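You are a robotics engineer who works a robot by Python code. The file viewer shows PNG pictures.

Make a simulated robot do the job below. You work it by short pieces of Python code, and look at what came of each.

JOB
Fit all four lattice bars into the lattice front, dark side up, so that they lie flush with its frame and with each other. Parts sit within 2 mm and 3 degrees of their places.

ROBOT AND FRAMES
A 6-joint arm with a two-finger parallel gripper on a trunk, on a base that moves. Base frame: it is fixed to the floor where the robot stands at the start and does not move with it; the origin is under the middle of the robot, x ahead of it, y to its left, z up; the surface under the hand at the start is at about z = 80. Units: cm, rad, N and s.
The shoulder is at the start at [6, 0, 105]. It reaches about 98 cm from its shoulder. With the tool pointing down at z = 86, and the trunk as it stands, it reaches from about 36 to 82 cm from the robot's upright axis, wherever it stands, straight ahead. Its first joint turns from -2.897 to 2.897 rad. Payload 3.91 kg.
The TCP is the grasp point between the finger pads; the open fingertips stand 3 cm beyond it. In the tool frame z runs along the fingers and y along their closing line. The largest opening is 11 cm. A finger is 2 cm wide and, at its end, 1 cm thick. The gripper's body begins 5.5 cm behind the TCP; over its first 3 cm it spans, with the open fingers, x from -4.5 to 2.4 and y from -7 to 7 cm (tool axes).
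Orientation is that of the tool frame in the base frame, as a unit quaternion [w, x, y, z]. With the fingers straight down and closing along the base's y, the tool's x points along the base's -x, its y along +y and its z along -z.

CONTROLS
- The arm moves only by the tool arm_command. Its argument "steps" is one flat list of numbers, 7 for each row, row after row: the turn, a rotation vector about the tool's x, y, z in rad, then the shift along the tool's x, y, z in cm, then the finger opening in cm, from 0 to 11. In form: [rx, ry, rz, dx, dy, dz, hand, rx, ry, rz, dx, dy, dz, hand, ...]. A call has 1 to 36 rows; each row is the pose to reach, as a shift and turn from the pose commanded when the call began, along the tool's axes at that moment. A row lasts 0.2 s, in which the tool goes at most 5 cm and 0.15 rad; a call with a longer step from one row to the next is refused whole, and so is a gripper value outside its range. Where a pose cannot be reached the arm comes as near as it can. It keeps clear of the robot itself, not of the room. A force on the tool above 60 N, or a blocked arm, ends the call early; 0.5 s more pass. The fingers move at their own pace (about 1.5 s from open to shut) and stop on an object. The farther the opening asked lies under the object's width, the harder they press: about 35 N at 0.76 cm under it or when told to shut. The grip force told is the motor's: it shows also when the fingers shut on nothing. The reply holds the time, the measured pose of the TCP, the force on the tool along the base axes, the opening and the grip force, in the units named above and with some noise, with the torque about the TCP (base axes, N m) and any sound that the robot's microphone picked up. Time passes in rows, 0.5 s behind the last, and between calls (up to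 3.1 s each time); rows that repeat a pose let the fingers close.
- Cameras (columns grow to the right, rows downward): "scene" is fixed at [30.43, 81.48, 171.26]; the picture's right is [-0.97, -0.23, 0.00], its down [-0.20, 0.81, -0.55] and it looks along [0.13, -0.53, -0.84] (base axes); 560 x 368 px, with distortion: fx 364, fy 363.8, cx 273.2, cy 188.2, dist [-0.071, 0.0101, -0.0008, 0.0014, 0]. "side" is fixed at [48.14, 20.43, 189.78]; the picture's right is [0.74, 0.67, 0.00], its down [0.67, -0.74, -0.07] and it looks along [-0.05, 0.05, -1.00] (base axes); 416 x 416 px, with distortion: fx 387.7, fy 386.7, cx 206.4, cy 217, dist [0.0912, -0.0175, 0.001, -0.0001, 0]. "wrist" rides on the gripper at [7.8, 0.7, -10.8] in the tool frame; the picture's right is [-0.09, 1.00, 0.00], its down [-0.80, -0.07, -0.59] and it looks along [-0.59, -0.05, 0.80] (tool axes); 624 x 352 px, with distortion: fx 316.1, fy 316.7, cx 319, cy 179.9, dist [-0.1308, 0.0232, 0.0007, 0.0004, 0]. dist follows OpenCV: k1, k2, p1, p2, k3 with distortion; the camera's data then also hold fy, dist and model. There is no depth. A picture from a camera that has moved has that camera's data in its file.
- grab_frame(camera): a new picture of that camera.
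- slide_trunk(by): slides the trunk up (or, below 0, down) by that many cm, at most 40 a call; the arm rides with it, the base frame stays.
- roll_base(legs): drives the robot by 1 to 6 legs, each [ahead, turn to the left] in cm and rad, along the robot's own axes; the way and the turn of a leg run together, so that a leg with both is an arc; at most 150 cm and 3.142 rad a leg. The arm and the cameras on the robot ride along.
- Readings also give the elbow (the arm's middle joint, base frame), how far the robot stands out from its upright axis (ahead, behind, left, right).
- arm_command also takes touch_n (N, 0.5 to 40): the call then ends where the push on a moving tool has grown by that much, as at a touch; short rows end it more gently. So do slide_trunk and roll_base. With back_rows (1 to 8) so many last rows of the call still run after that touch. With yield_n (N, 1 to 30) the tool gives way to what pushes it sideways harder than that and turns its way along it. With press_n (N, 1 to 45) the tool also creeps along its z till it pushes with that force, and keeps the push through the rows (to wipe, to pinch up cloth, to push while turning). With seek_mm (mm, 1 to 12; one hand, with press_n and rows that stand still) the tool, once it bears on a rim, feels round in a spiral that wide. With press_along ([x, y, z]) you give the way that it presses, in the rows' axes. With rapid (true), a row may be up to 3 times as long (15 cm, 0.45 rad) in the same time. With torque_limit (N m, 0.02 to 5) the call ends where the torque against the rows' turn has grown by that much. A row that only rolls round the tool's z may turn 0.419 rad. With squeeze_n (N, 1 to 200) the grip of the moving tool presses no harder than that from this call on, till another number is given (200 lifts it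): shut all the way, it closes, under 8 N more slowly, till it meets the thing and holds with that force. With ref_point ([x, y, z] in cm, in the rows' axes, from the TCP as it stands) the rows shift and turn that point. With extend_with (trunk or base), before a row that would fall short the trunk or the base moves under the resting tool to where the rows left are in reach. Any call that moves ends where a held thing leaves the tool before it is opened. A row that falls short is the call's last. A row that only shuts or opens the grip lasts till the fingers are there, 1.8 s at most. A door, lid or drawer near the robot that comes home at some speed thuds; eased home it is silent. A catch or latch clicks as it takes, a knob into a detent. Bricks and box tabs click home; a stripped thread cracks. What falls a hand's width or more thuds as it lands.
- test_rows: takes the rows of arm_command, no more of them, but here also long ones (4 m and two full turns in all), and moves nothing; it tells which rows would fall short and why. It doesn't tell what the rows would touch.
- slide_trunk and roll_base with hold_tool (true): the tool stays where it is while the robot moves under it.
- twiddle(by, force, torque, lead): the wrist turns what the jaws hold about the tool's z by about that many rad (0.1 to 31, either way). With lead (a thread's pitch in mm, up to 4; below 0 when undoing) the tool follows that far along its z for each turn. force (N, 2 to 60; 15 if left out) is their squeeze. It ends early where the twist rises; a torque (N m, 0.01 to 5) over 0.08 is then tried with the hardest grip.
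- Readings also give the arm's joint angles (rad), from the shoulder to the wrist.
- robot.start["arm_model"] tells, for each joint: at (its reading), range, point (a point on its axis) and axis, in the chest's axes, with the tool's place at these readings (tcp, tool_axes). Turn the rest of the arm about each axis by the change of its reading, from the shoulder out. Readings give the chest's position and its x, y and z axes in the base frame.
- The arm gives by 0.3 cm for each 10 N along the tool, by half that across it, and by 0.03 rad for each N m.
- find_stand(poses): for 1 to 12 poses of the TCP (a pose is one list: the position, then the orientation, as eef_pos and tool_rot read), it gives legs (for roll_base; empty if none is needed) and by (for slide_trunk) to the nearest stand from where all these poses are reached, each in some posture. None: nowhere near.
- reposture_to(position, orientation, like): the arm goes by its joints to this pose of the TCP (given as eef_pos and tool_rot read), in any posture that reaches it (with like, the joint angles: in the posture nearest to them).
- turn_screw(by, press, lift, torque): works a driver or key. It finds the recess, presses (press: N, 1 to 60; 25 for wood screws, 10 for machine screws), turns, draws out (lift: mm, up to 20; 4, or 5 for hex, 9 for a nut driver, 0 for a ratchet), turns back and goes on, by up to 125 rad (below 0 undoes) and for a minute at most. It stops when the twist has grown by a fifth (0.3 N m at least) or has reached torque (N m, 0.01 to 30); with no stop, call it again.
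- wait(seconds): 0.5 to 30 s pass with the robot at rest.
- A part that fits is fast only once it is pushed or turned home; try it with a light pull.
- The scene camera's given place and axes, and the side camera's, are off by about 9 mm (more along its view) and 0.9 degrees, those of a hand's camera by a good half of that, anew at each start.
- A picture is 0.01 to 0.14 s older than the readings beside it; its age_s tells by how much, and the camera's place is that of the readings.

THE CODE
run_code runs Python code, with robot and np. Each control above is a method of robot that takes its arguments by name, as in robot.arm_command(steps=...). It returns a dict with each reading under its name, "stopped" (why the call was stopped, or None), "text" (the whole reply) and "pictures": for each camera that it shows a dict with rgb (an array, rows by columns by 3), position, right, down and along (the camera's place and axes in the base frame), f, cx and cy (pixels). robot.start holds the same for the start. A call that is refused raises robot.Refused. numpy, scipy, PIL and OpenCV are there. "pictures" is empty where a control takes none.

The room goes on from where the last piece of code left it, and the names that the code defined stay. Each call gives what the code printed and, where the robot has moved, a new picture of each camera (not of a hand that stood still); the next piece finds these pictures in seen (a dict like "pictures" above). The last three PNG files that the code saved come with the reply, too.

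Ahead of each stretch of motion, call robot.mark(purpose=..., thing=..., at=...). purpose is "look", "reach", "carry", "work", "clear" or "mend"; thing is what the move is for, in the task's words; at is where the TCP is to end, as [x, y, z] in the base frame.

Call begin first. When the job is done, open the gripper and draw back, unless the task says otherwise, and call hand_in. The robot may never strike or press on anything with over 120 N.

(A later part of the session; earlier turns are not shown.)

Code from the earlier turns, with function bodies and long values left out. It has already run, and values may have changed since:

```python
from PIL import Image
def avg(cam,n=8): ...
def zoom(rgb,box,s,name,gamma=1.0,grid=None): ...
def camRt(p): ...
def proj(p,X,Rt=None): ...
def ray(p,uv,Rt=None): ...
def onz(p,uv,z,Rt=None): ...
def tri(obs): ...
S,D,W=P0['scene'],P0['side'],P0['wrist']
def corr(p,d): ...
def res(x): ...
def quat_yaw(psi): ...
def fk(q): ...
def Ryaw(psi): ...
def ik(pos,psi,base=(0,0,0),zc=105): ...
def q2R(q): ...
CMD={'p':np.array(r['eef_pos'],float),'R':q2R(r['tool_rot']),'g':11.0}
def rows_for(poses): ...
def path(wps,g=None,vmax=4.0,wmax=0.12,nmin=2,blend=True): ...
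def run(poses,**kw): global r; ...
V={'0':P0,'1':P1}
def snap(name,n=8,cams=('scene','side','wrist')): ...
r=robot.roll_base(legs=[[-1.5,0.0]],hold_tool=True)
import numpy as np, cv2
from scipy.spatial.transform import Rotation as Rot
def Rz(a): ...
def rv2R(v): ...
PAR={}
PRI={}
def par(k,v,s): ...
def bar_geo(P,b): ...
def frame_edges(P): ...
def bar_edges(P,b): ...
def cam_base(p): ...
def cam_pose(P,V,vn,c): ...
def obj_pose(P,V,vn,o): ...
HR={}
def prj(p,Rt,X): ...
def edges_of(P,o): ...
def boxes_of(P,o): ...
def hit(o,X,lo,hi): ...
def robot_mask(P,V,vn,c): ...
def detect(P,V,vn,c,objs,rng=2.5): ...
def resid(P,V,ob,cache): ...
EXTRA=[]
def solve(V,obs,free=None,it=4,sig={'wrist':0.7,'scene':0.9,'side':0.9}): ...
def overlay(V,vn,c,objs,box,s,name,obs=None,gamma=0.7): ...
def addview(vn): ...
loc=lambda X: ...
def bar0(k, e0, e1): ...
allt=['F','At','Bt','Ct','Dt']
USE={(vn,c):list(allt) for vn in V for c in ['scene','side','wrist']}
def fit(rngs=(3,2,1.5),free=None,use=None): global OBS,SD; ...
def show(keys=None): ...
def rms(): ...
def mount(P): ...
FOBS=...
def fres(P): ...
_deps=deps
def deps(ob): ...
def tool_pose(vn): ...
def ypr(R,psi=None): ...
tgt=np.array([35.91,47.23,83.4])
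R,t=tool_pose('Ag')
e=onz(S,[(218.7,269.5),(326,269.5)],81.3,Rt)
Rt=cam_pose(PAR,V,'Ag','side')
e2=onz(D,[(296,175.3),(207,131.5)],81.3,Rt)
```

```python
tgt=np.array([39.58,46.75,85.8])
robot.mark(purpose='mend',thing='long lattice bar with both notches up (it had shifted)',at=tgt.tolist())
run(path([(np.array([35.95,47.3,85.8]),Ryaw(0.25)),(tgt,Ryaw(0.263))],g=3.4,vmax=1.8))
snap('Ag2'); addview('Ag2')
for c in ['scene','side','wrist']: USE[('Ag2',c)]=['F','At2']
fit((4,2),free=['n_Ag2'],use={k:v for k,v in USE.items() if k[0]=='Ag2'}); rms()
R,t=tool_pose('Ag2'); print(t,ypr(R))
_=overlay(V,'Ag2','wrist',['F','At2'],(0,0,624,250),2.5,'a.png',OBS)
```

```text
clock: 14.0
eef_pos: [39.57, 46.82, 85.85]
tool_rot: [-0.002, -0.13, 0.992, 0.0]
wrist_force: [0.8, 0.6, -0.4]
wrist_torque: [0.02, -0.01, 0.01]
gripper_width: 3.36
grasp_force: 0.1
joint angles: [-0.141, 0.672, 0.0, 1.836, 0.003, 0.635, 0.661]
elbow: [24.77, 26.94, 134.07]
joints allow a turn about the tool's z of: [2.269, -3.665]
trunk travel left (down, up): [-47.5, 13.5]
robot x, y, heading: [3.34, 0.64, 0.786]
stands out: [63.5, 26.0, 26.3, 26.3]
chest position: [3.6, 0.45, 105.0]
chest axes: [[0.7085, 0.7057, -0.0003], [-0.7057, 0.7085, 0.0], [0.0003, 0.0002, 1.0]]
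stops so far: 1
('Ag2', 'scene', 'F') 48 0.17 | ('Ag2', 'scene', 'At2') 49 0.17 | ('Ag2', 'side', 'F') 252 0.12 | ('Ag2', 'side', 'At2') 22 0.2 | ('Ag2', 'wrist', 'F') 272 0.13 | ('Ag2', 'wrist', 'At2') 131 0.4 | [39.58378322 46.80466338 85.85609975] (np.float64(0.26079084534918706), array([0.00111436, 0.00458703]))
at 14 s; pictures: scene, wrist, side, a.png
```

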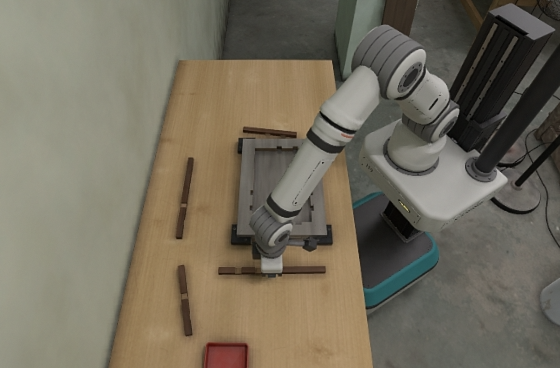

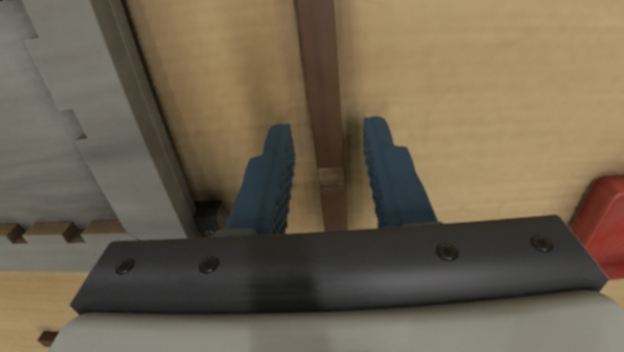

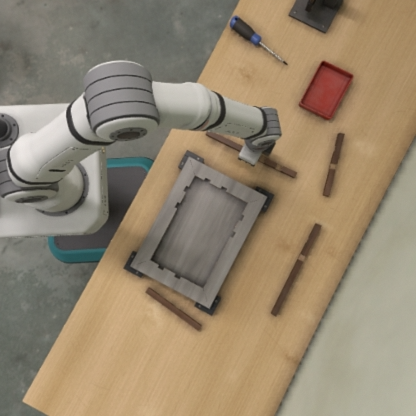

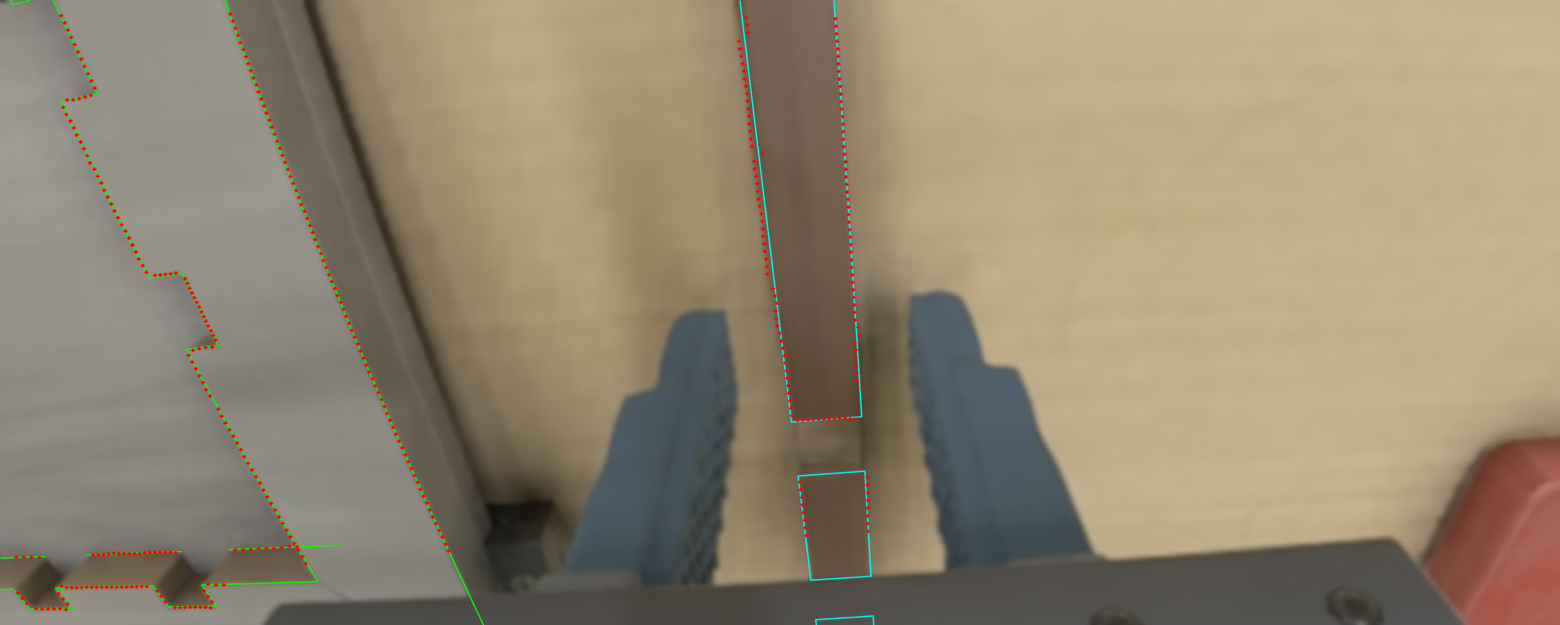

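```python
tgt=np.array([39.58,46.73,83.3])
robot.mark(purpose='reach',thing='long lattice bar with both notches up',at=tgt.tolist())
run(path([(tgt,Ryaw(0.263))],g=3.4,vmax=1.2),touch_n=6)
if not r['stopped']:
    run([(CMD['p'],CMD['R'],0.0)]*2)
    snap('Ac'); addview('Ac')
    zoom(V['Ac']['wrist']['rgb'],(200,0,460,250),5,'a.png',0.6,10)
```

```text
clock: 15.6
eef_pos: [39.54, 46.72, 83.31]
tool_rot: [-0.002, -0.129, 0.992, 0.0]
wrist_force: [0.2, -0.1, -0.8]
wrist_torque: [0.0, -0.03, 0.04]
gripper_width: 3.36
grasp_force: 0.0
joint angles: [-0.141, 0.719, 0.0, 1.836, 0.003, 0.588, 0.661]
elbow: [25.32, 27.92, 132.45]
joints allow a turn about the tool's z of: [2.269, -3.665]
trunk travel left (down, up): [-47.5, 13.5]
robot x, y, heading: [3.34, 0.64, 0.786]
stands out: [63.5, 26.0, 26.3, 26.3]
chest position: [3.59, 0.45, 105.0]
chest axes: [[0.7085, 0.7057, -0.0002], [-0.7057, 0.7085, 0.0], [0.0001, 0.0002, 1.0]]
stops so far: 1
clock: 16.6
eef_pos: [39.48, 46.76, 83.37]
tool_rot: [-0.002, -0.129, 0.992, 0.0]
wrist_force: [0.5, 0.1, -1.2]
mean force: [-0.11, -0.13, -0.03]
wrist_torque: [0.02, 0.0, -0.01]
gripper_width: 1.48
grasp_force: 34.8
joint angles: [-0.143, 0.719, 0.0, 1.838, 0.003, 0.588, 0.661]
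elbow: [25.32, 27.92, 132.45]
joints allow a turn about the tool's z of: [2.269, -3.665]
trunk travel left (down, up): [-47.5, 13.5]
robot x, y, heading: [3.35, 0.64, 0.786]
stands out: [63.4, 26.0, 26.3, 26.3]
chest position: [3.59, 0.45, 105.0]
chest axes: [[0.7085, 0.7057, -0.0002], [-0.7057, 0.7085, 0.0], [0.0001, 0.0002, 1.0]]
stops so far: 1
at 17 s; pictures: scene, wrist, side, a.png
```

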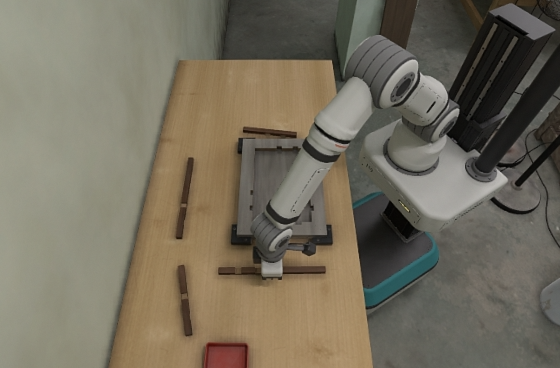

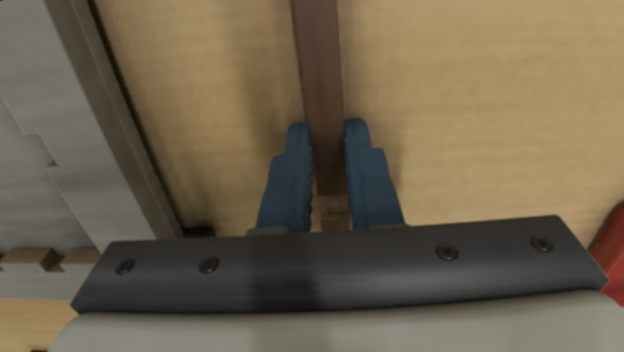

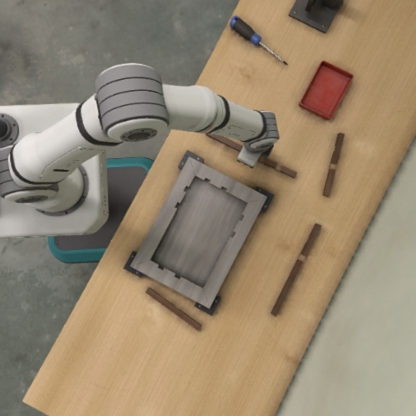

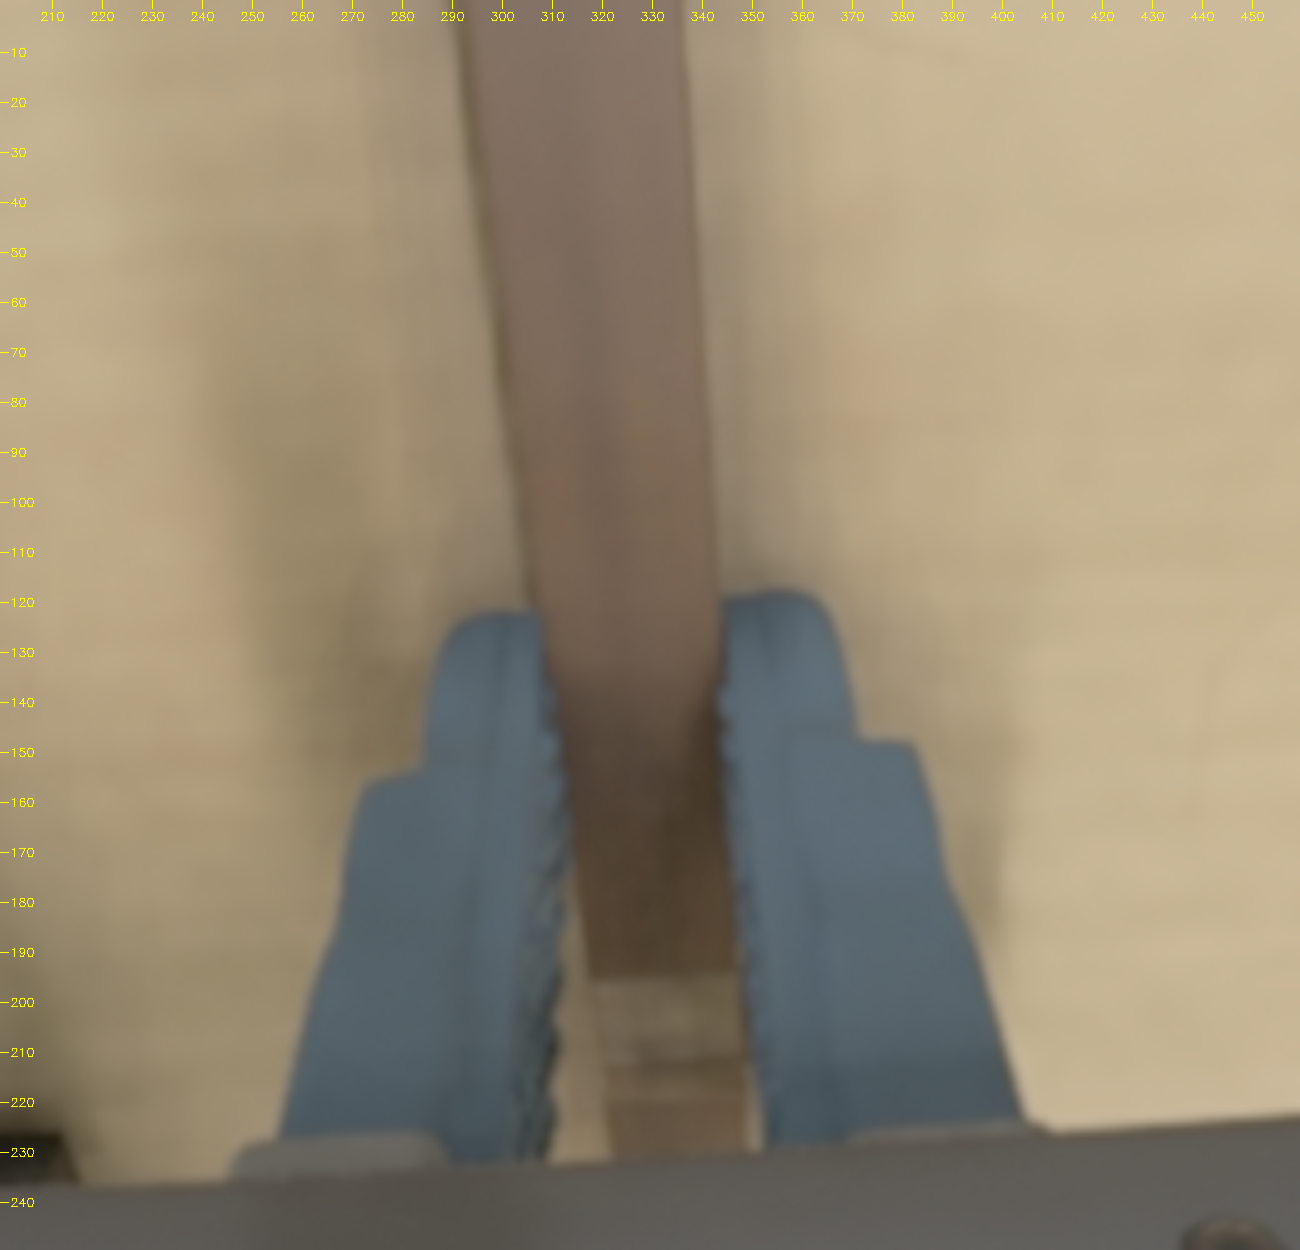

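```python
HT={}
_obj_pose=obj_pose
def obj_pose(P,V,vn,o):
    if o[1:2]=='h':
        q=P[o]; R,t=cam_pose(P,V,vn,'wrist'); R0=R.T@HR[o]
        return R0@rv2R(q[:3]), t+R.T@HT[o]+R0@q[3:]
    return _obj_pose(P,V,vn,o)
# bar top measured by the fingertip touch; thickness equals recess depth
PAR['BG'][3]=1.38; PRI['BG'][0][3]=1.39; PRI['BG'][1][3]=0.02
PAR['zt'][0]=80.0; PRI['zt'][0][0]=80.0; PRI['zt'][1][0]=0.05
USE[('Ac','wrist')]=['F']
fit((2,1.5)); show(['cam_wrist','F','FG','BG','zt','At2'])
def make_held(h,t_inst,vn):
    R,t=cam_pose(PAR,V,vn,'wrist'); Rb,tb_=obj_pose(PAR,V,vn,t_inst)
    HR[h]=R@Rb; HT[h]=R@(tb_-t); PAR.pop(h,None); par(h,np.zeros(6),[0.003,0.003,0.03,0.3,0.3,0.05])
make_held('Ah','At2','Ac')
def in_tool(h,vn):
    Rt,tt=tool_pose(vn); Rb,tb_=obj_pose(PAR,V,vn,h); return Rt.T@Rb,Rt.T@(tb_-tt)
def goal(b,dz=0):
    f=PAR['F']; G=PAR['FG']; Rf=Rz(f[3])
    u,v,a={'A':(G[4],0,np.pi/2),'B':(G[5],0,np.pi/2),'C':(0,G[6],0),'D':(0,G[7],0)}[b]
    return Rf@Rz(a),f[:3]+Rf@np.array([u,v,dz])
def tool_goal(h,vn,dz):
    Rh,th=in_tool(h,vn); Rg,tg=goal(h[0],dz); Rt=Rg@Rh.T; return tg-Rt@th,Rt
Rh,th=in_tool('Ah','Ac'); print(np.round(Rh,4),th)
pg,Rg=tool_goal('Ah','Ac',2.2); print(pg,ypr(Rg))
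p0=CMD['p'].copy(); y0=ypr(CMD['R'])[0]; y1=ypr(Rg)[0]
Rg=Ryaw(y1)
robot.mark(purpose='carry',thing='long lattice bar with both notches up',at=pg.tolist())
run(path([(p0+[0,0,5.5],Ryaw(y0)),(np.r_[p0[:2]*0.8+pg[:2]*0.2,91.5],Ryaw(y0*0.8+y1*0.2)),(np.r_[pg[:2],90.5],Rg),(pg,Rg)],vmax=3.0,wmax=0.12))
snap('Ap'); addview('Ap')
for c in ['scene','side','wrist']: USE[('Ap',c)]=['F','Ah']
_=overlay(V,'Ap','wrist',['F','Ah'],(0,0,624,250),2.5,'a.png')
```

```text
cam_wrist [-0.0051  0.0097  0.0015 -0.2358  0.2499  0.1947] +- [0.0011 0.0015 0.0016 0.0263 0.0293 0.0701]
F [43.398 20.372 83.077  0.246] +- [0.066 0.049 0.058 0.002]
FG [16.548 26.492 24.58  34.579 -4.586  0.599  8.778  3.576  1.656  0.83
  1.39 ] +- [0.029 0.046 0.048 0.057 0.016 0.012 0.02  0.018 0.011 0.006 0.017]
BG [28.162 18.168  1.612  1.378  1.619] +- [0.079 0.071 0.011 0.019 0.042]
zt [79.995] +- [0.047]
At2 [39.486 46.754  0.264] +- [0.055 0.035 0.002]
[[-1.      0.0011  0.0035]
 [ 0.0011  1.     -0.0015]
 [-0.0035 -0.0015 -1.    ]] [0.01708985 0.00870313 1.8884975 ]
[38.95010471 19.27954295 87.16534855] (np.float64(1.815663621000857), array([-0.00307977, -0.00230489]))
clock: 20.5
eef_pos: [38.88, 19.3, 87.06]
tool_rot: [-0.001, 0.787, -0.617, -0.002]
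wrist_force: [-0.5, 0.6, -0.4]
wrist_torque: [0.01, 0.01, 0.04]
gripper_width: 1.48
grasp_force: 35.4
joint angles: [0.342, 0.368, 0.0, 2.416, 0.01, 0.361, -1.381]
elbow: [24.39, 12.24, 140.93]
joints allow a turn about the tool's z of: [4.363, -1.571]
trunk travel left (down, up): [-47.5, 13.5]
robot x, y, heading: [3.34, 0.64, 0.786]
stands out: [44.5, 26.0, 26.3, 26.3]
chest position: [3.59, 0.43, 105.01]
chest axes: [[0.7085, 0.7057, -0.0001], [-0.7057, 0.7085, 0.0001], [0.0002, 0.0, 1.0]]
stops so far: 1
at 21 s; pictures: scene, wrist, side, a.png
```

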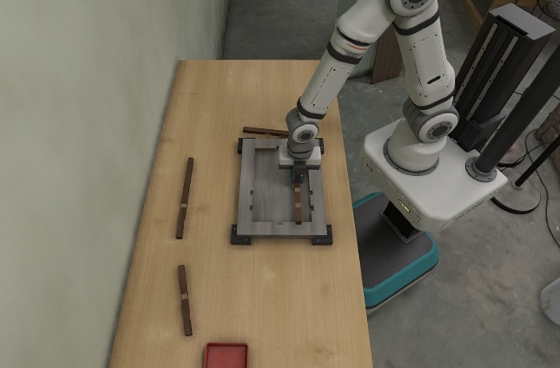

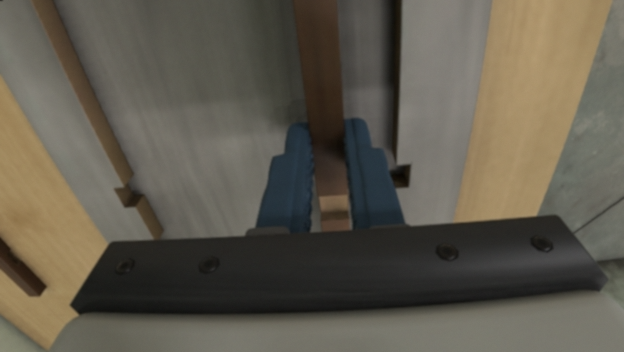

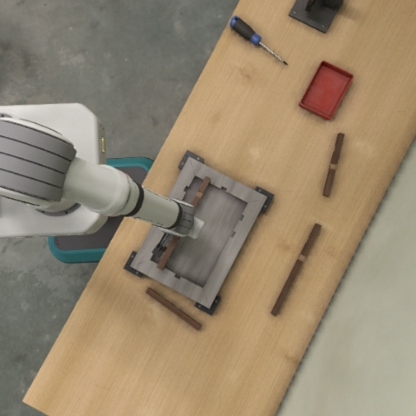

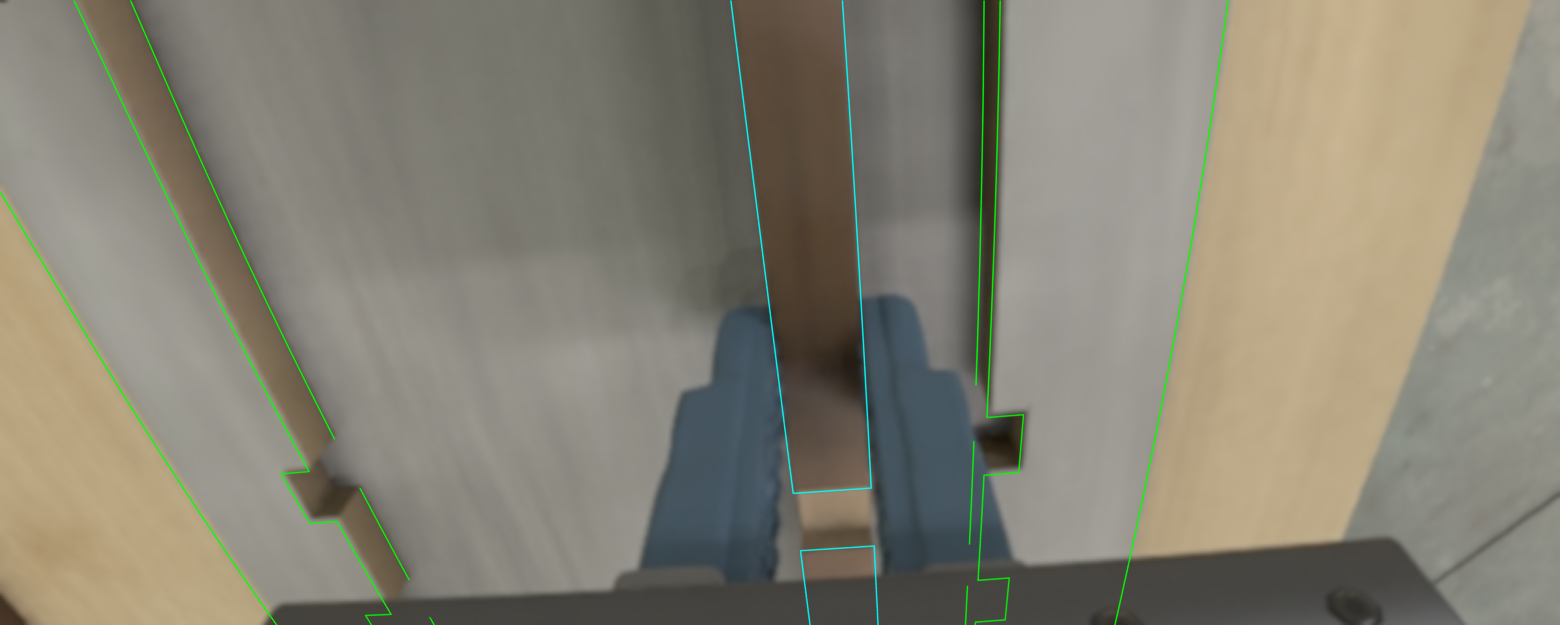

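```python
def robot_mask(P,V,vn,c):
    p=V[vn][c]
    if '_m' in p: return p['_m']
    im=p['rgb']; H,W=im.shape[:2]
    if c=='wrist':
        m=((im[...,2]-im[...,0])>8).astype(np.uint8); m[:105]=0; m[:,:100]=0; m[:,600:]=0
        m=cv2.morphologyEx(m,cv2.MORPH_OPEN,np.ones((3,3)))
        m=cv2.morphologyEx(m,cv2.MORPH_CLOSE,np.ones((9,9)))
        m=cv2.dilate(m,np.ones((11,11)))
        cv2.fillPoly(m,[np.array([(95,230),(570,203),(624,260),(624,352),(35,352),(60,290)])],1)
    else:
        m=np.zeros((H,W),np.uint8); rd=V[vn]['rd']['r']; Rt=cam_pose(P,V,vn,c)
        Rt_=q2R(rd['tool_rot']); T=np.array(rd['eef_pos']); g=rd['gripper_width']/2
        tp=lambda v:T+Rt_@np.array(v,float); el=np.array(rd['elbow']); ch=np.array(rd['chest position']); sh=ch+6*np.array(rd['chest axes'][0])
        caps=[(tp([0,s*(g+0.5),2.4]),tp([0,s*(g+1),-6]),1.3) for s in(-1,1)]+[(tp([-0.3,-3.5,-7.5]),tp([-0.3,3.5,-7.5]),3.0),(tp([0,0,-10]),tp([0,0,-22]),4.6),(tp([0,0,-14]),tp([9,0.7,-12.5]),2.0),(tp([0,0,-21]),el,5.8),(el,sh,9.0)]
        for a,b,rad in caps:
            for s in np.linspace(0,1,24):
                X=a+(b-a)*s; cc=Rt[0]@(X-Rt[1]); z=cc[2]
                if np.hypot(cc[0],cc[1])/z>1.1: continue
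                uv=prj(p,Rt,X); cv2.circle(m,(int(uv[0]),int(uv[1])),int(rad*p['f']/z+2),1,-1)
    p['_m']=m; return m
def err(h,vn):
    Rb,tb_=obj_pose(PAR,V,vn,h); Rg,tg=goal(h[0]); d=Rg.T@(tb_-tg); rv=Rot.from_matrix(Rg.T@Rb).as_rotvec()
    print('offset along,across,up [cm]',np.round(d,3),'roll,pitch,yaw',np.round(rv,4)); return d,rv
fit((5,3),free=['n_Ap','Ah'],use={k:v for k,v in USE.items() if k[0]=='Ap'}); err('Ah','Ap')
fit((2,1.5)); show(['cam_wrist','F','FG','BG','n_Ap','Ah']); err('Ah','Ap')
R,t=tool_pose('Ap'); print(t,ypr(R),CMD['p'],ypr(CMD['R'])); print(in_tool('Ah','Ap'))
_=overlay(V,'Ap','wrist',['F','Ah'],(0,0,624,250),2.5,'a.png',OBS)
_=overlay(V,'Ap','side',['F','Ah'],(135,160,245,290),10,'b.png',OBS)
_=overlay(V,'Ap','scene',['F','Ah'],(250,130,340,240),10,'c.png',OBS)
```

```text
offset along,across,up [cm] [0.131 0.03  2.06 ] roll,pitch,yaw [ 0.0045 -0.0065 -0.0052]
cam_wrist [-0.0049  0.01    0.0006 -0.2383  0.2476  0.194 ] +- [0.001  0.0013 0.0014 0.0242 0.0276 0.064 ]
F [43.38  20.342 83.058  0.245] +- [0.045 0.041 0.052 0.002]
FG [16.556 26.505 24.599 34.594 -4.586  0.6    8.781  3.577  1.645  0.829
  1.387] +- [0.025 0.041 0.039 0.051 0.016 0.012 0.019 0.018 0.01  0.006 0.014]
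BG [28.183 18.175  1.601  1.379  1.623] +- [0.073 0.07  0.009 0.019 0.039]
n_Ap [ 0.0007 -0.     -0.0003  0.037   0.0525  0.0205] +- [0.0011 0.0011 0.001  0.0458 0.0425 0.0289]
Ah [ 0.     0.    -0.001 -0.008 -0.012 -0.033] +- [0.003 0.003 0.003 0.039 0.013 0.04 ]
offset along,across,up [cm] [0.125 0.035 2.079] roll,pitch,yaw [ 0.0049 -0.0063 -0.0045]
[38.86015744 19.36301175 87.05865265] (np.float64(1.8122206621835362), array([0.00180681, 0.00352544])) [38.95010471 19.27954295 87.16534855] (np.float64(1.8156636210008563), array([0., 0.]))
(array([[-0.99999256, -0.00100629,  0.00372442],
       [-0.00101331,  0.99999771, -0.00188458],
       [-0.00372251, -0.00188834, -0.99999129]]), array([ 0.02563353, -0.00728705,  1.92137709]))
at 21 s; pictures: a.png, b.png, c.png
```

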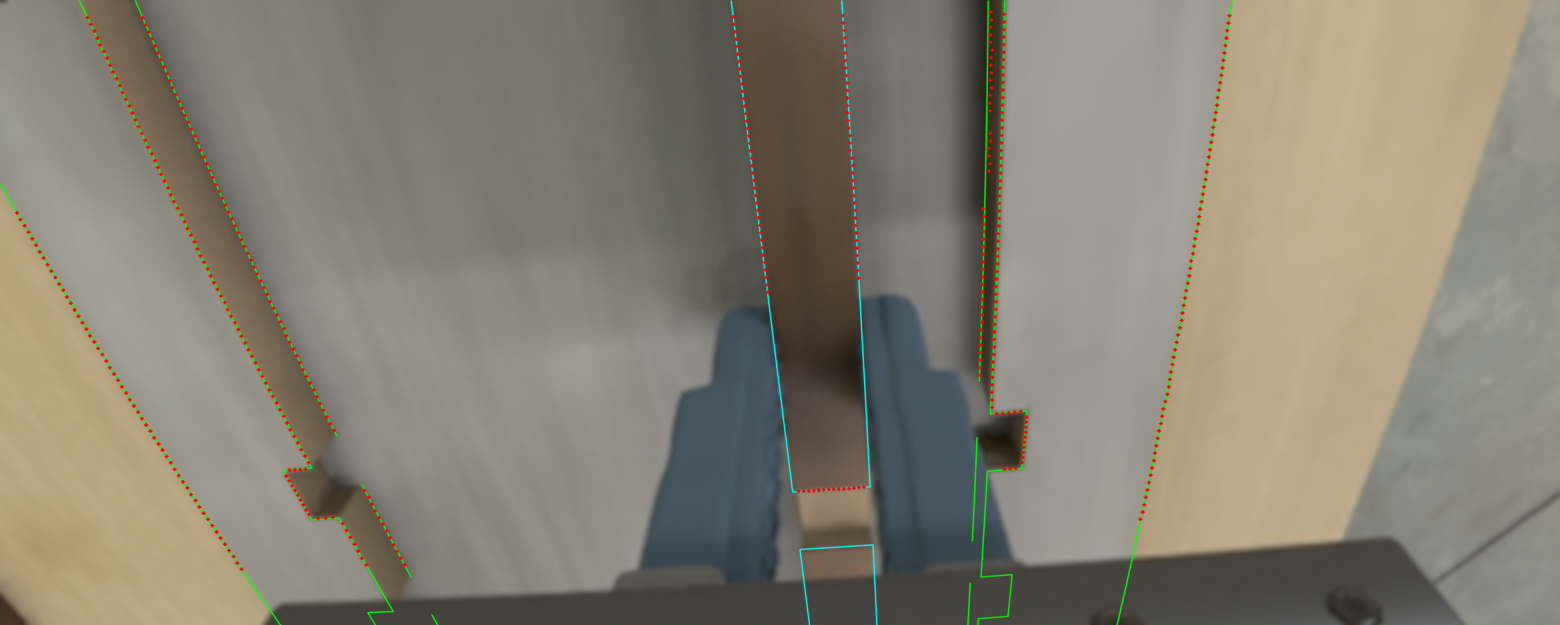

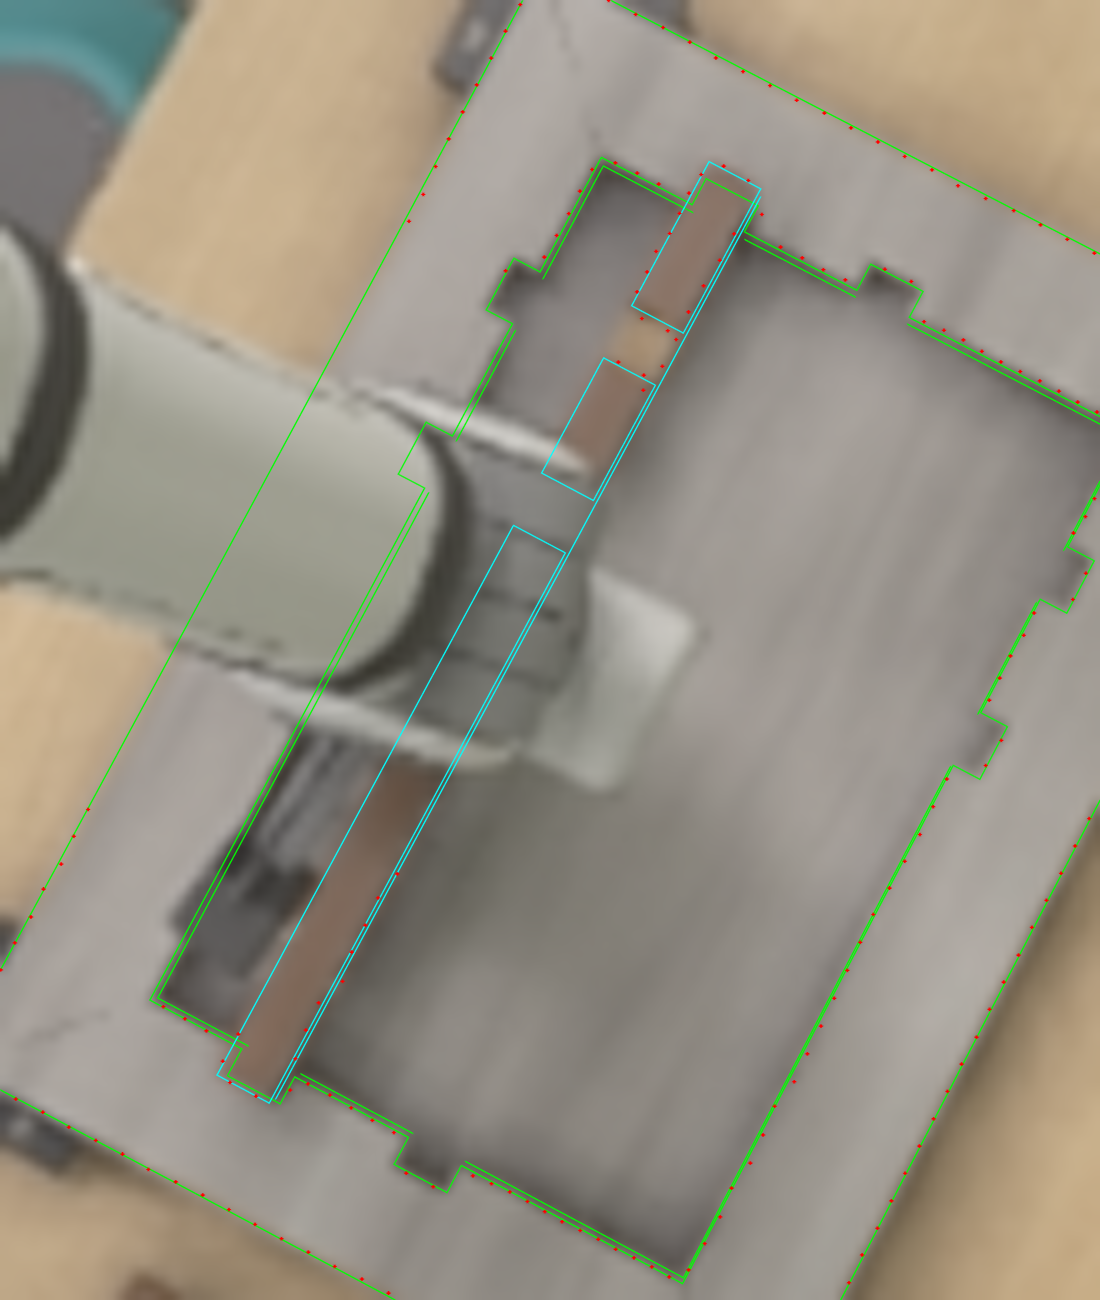

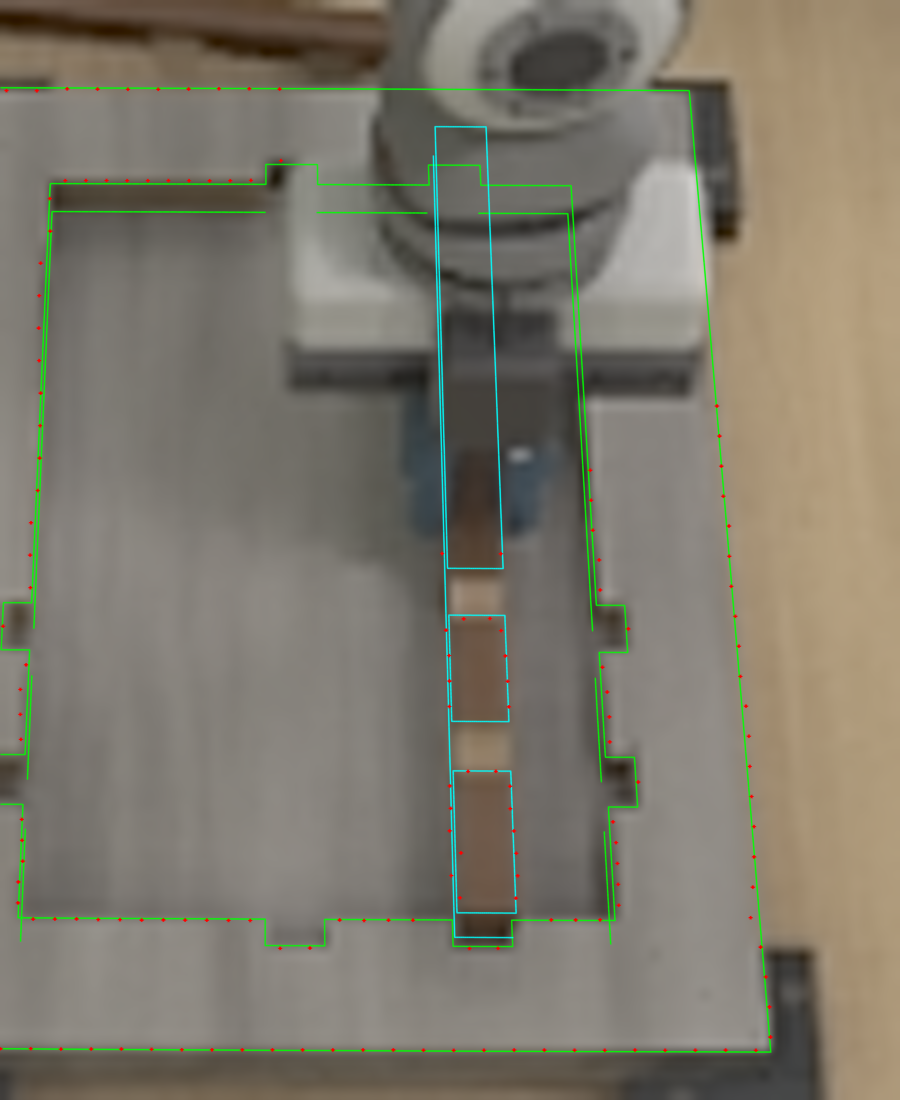

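```python
EXTRA[:]=[fres,lambda P:(P['BG'][4]-P['FG'][8])/0.012, lambda P:(P['BG'][3]-P['FG'][10])/0.01]
fit((1.5,)); err('Ah','Ap')
def corrected(h,vn,dz,gain=1.0,extra=(0,0,0)):
    Rb,tb_=obj_pose(PAR,V,vn,h); Rg,tg=goal(h[0],dz); tg=tg+Rg@np.array(extra,float)
    dR=Rg@Rb.T; Rt,tt=tool_pose(vn); pnew=tg+dR@(tt-tb_)
    return CMD['p']+(pnew-tt), dR@CMD['R']
pg,Rg=corrected('Ah','Ap',1.6); print(pg,ypr(Rg))
robot.mark(purpose='carry',thing='long lattice bar with both notches up',at=pg.tolist())
run(path([(pg,Rg)],vmax=1.0))
def look(vn,objs,h=None):
    snap(vn); addview(vn)
    for c in ['scene','side','wrist']: USE[(vn,c)]=list(objs)
    u={k:v for k,v in USE.items() if k[0]==vn}
    fit((4,2,1.5),free=['n_'+vn]+([h] if h else []),use=u)
    R,t=tool_pose(vn); print('tool',np.round(t,3),ypr(R),'cmd',np.round(CMD['p'],3),ypr(CMD['R']))
    if h: print(np.round(PAR[h],4)); err(h,vn)
look('Ap2',['F','Ah'],'Ah')
fit((1.5,)); err('Ah','Ap2');
```

```text
offset along,across,up [cm] [0.131 0.036 2.083] roll,pitch,yaw [ 0.0049 -0.0064 -0.0046]
[39.00436142 19.1708322  86.68172454] (np.float64(1.8202467884286002), array([-0.00502598, -0.00631031]))
clock: 21.4
eef_pos: [38.91, 19.27, 86.56]
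tool_rot: [0.001, 0.789, -0.615, 0.003]
wrist_force: [0.1, -0.6, -1.2]
wrist_torque: [0.01, 0.0, 0.03]
gripper_width: 1.48
grasp_force: 35.3
joint angles: [0.339, 0.38, 0.0, 2.417, -0.017, 0.342, -1.356]
elbow: [24.2, 12.65, 140.65]
joints allow a turn about the tool's z of: [4.363, -1.571]
trunk travel left (down, up): [-47.5, 13.5]
robot x, y, heading: [3.35, 0.64, 0.786]
stands out: [44.5, 26.0, 26.3, 26.3]
chest position: [3.58, 0.45, 105.0]
chest axes: [[0.7085, 0.7057, -0.0002], [-0.7057, 0.7085, -0.0001], [0.0001, 0.0002, 1.0]]
stops so far: 1
tool [38.907 19.315 86.569] (np.float64(1.8180700426550045), array([-0.00507224, -0.00436187])) cmd [39.004 19.171 86.682] (np.float64(1.8202467884286002), array([-0.00502598, -0.00631031]))
[ 0.0001  0.0001 -0.0036 -0.0116 -0.0203 -0.0219]
offset along,across,up [cm] [ 0.048 -0.017  1.602] roll,pitch,yaw [-0.0011  0.0023 -0.0009]
offset along,across,up [cm] [ 0.059 -0.01   1.588] roll,pitch,yaw [-0.0008  0.0023  0.0003]
at 21 s; pictures: scene, wrist, side
```

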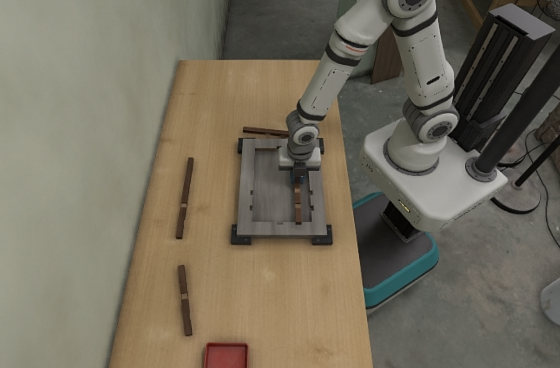

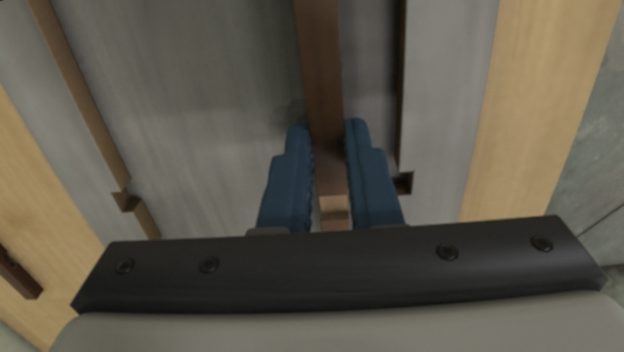

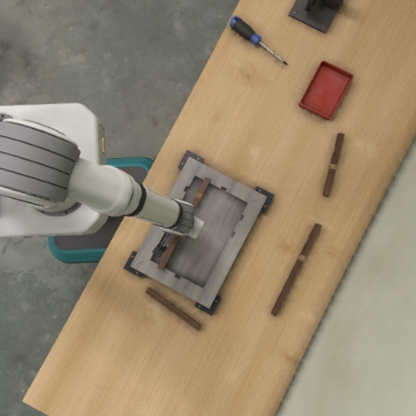

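```python
pg,Rg=corrected('Ah','Ap2',1.55)
Rg=Rot.from_rotvec(0.6*Rot.from_matrix(Rg@CMD['R'].T).as_rotvec()).as_matrix()@CMD['R']
robot.mark(purpose='carry',thing='long lattice bar with both notches up',at=(pg-[0,0,1.55]).tolist())
rows=[(pg,Rg,0.0)]+[(pg-[0,0,d],Rg,0.0) for d in (0.1,0.25,0.45,0.7,1.0,1.3,1.55,1.75)]
run(rows,touch_n=10)
look('Ap3',['F','Ah'],'Ah')
```

```text
clock: 23.5
eef_pos: [39.0, 19.12, 85.06]
tool_rot: [0.0, 0.789, -0.615, 0.003]
wrist_force: [0.4, -1.0, 4.7]
wrist_torque: [-0.27, -0.09, -0.05]
gripper_width: 1.48
grasp_force: 35.0
joint angles: [0.342, 0.428, 0.0, 2.421, -0.012, 0.29, -1.363]
elbow: [25.95, 12.65, 139.85]
joints allow a turn about the tool's z of: [4.363, -1.571]
trunk travel left (down, up): [-47.5, 13.5]
robot x, y, heading: [3.35, 0.64, 0.786]
stands out: [44.4, 26.0, 26.3, 26.3]
chest position: [3.57, 0.43, 105.02]
chest axes: [[0.7085, 0.7057, 0.0001], [-0.7057, 0.7085, 0.0], [-0.0001, -0.0001, 1.0]]
stops so far: 1
tool [38.877 19.199 84.938] (np.float64(1.817306038298271), array([-0.00318675, -0.00493531])) cmd [39.011 19.108 84.894] (np.float64(1.8200809111801701), array([-0.00378605, -0.00552874]))
[ 0.      0.0001 -0.0016 -0.0165 -0.0087 -0.0165]
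offset along,across,up [cm] [-0.057  0.003 -0.023] roll,pitch,yaw [-0.0022  0.0007  0.0003]
at 24 s; pictures: scene, wrist, side
```

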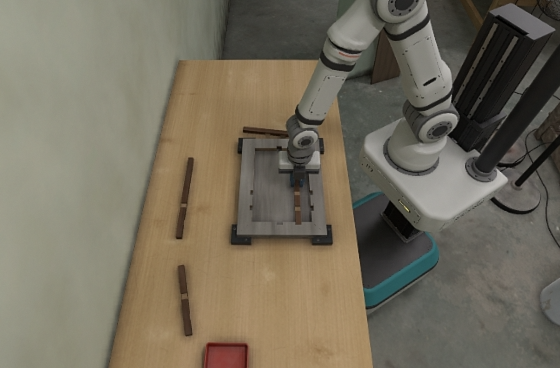

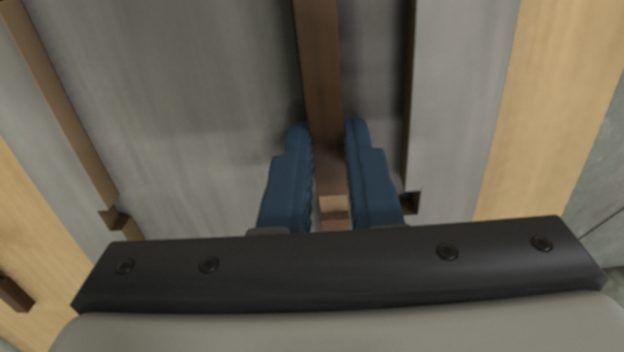

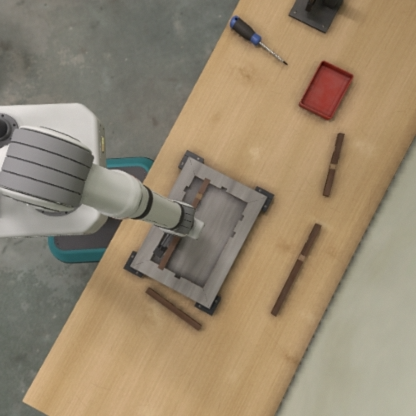

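```python
a=overlay(V,'Ap3','side',[],(135,160,245,290),7,None); b=overlay(V,'Ap3','scene',[],(250,130,340,240),8,None)
h=max(a.shape[0],b.shape[0]); pad=lambda x:np.pad(x,((0,h-x.shape[0]),(0,0),(0,0)))
Image.fromarray(np.hstack([pad(a),pad(b)])).save('a.png')
_=overlay(V,'Ap3','wrist',['F','Ah'],(0,0,624,250),2.5,'b.png',OBS)
```

```text
at 24 s; pictures: a.png, b.png
```

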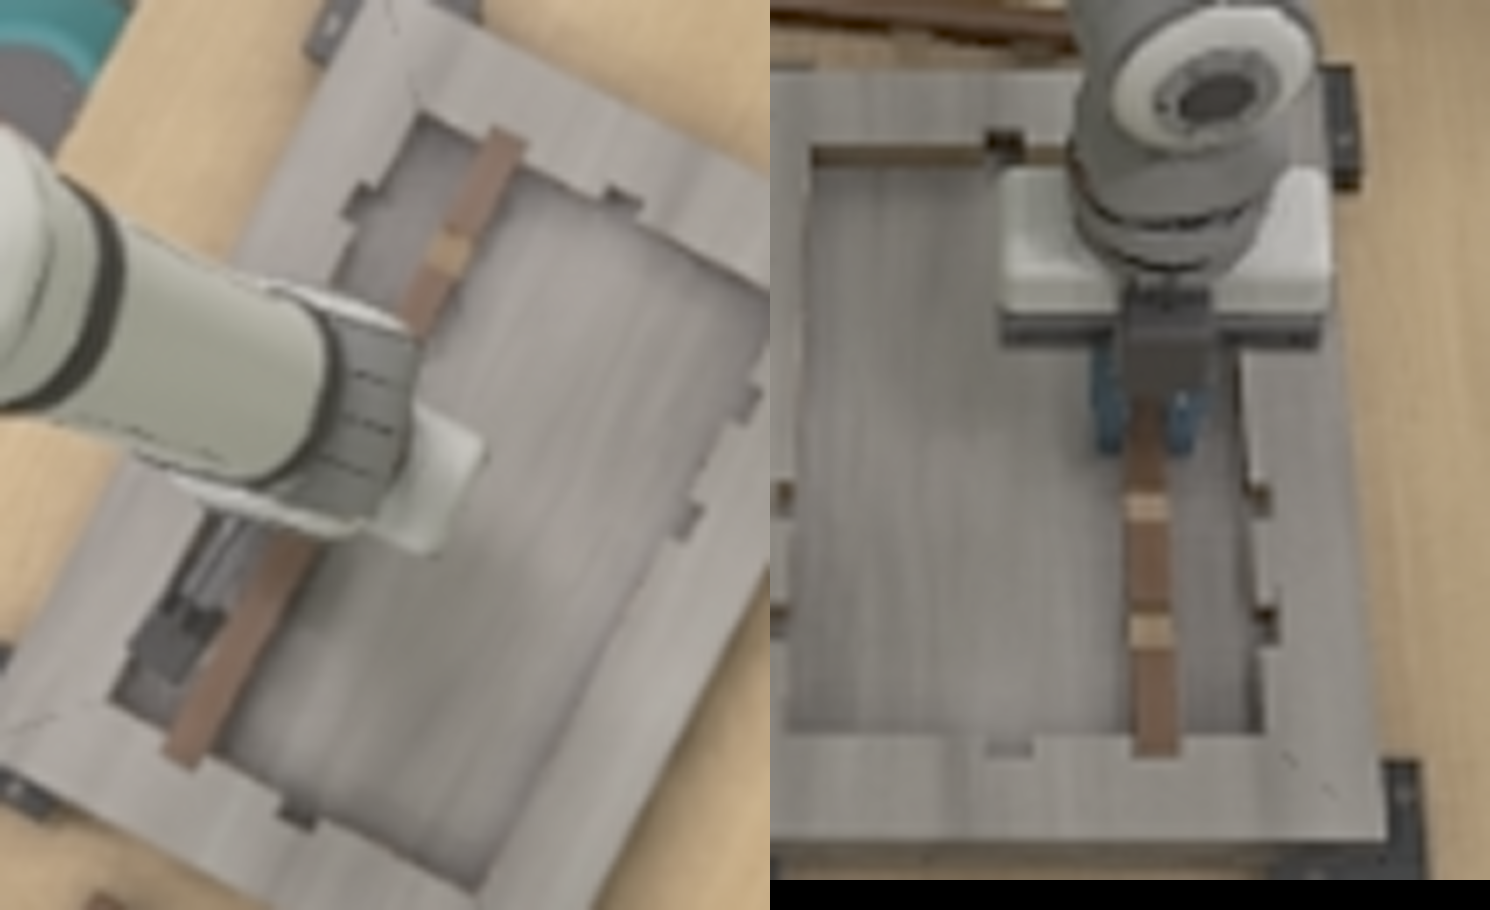

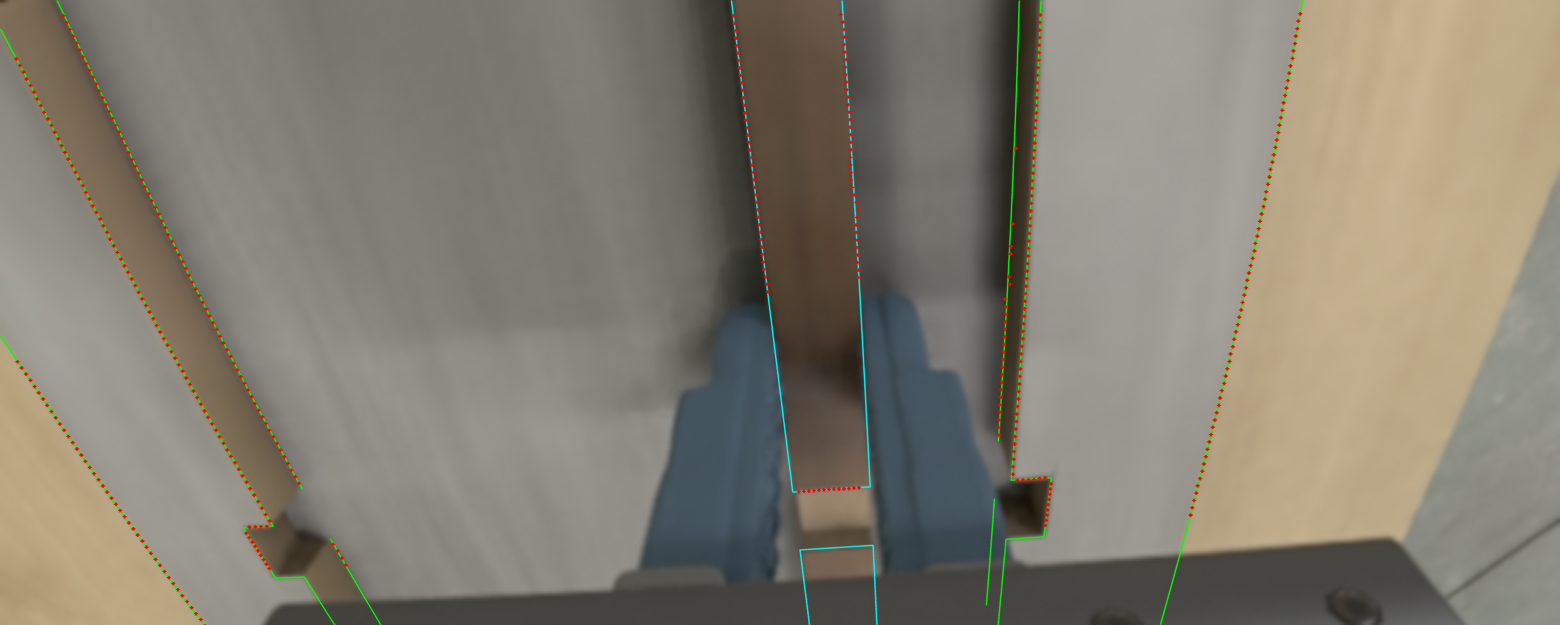

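```python
p=CMD['p'].copy(); R0=CMD['R'].copy()
robot.mark(purpose='work',thing='long lattice bar with both notches up (press home)',at=(p-[0,0,0.1]).tolist())
run([(p-[0,0,0.15],R0,0.0),(p-[0,0,0.3],R0,0.0),(p-[0,0,0.3],R0,0.0)])
look('Ap4',['F','Ah'],'Ah')
```

```text
clock: 24.2
eef_pos: [39.0, 19.12, 85.06]
tool_rot: [0.0, 0.789, -0.615, 0.003]
wrist_force: [-0.4, -0.3, 12.7]
wrist_torque: [0.18, 0.13, 0.01]
gripper_width: 1.48
grasp_force: 35.5
joint angles: [0.342, 0.429, 0.0, 2.419, -0.014, 0.291, -1.361]
elbow: [25.93, 13.25, 139.91]
joints allow a turn about the tool's z of: [4.363, -1.571]
trunk travel left (down, up): [-47.5, 13.5]
robot x, y, heading: [3.34, 0.64, 0.786]
stands out: [44.4, 26.0, 26.3, 26.3]
chest position: [3.68, 0.29, 104.94]
chest axes: [[0.7085, 0.7057, 0.0006], [-0.7057, 0.7085, -0.0002], [-0.0005, -0.0003, 1.0]]
stops so far: 1
tool [38.867 19.205 84.935] (np.float64(1.8176812365325017), array([-0.00409207, -0.00427161])) cmd [39.011 19.108 84.594] (np.float64(1.8200809111801701), array([-0.00378605, -0.00552874]))
[ 0.0001  0.0001 -0.002  -0.0164 -0.0097 -0.0158]
offset along,across,up [cm] [-0.049  0.012 -0.026] roll,pitch,yaw [-0.0013  0.0014  0.0004]
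at 24 s; pictures: scene, wrist, side
```

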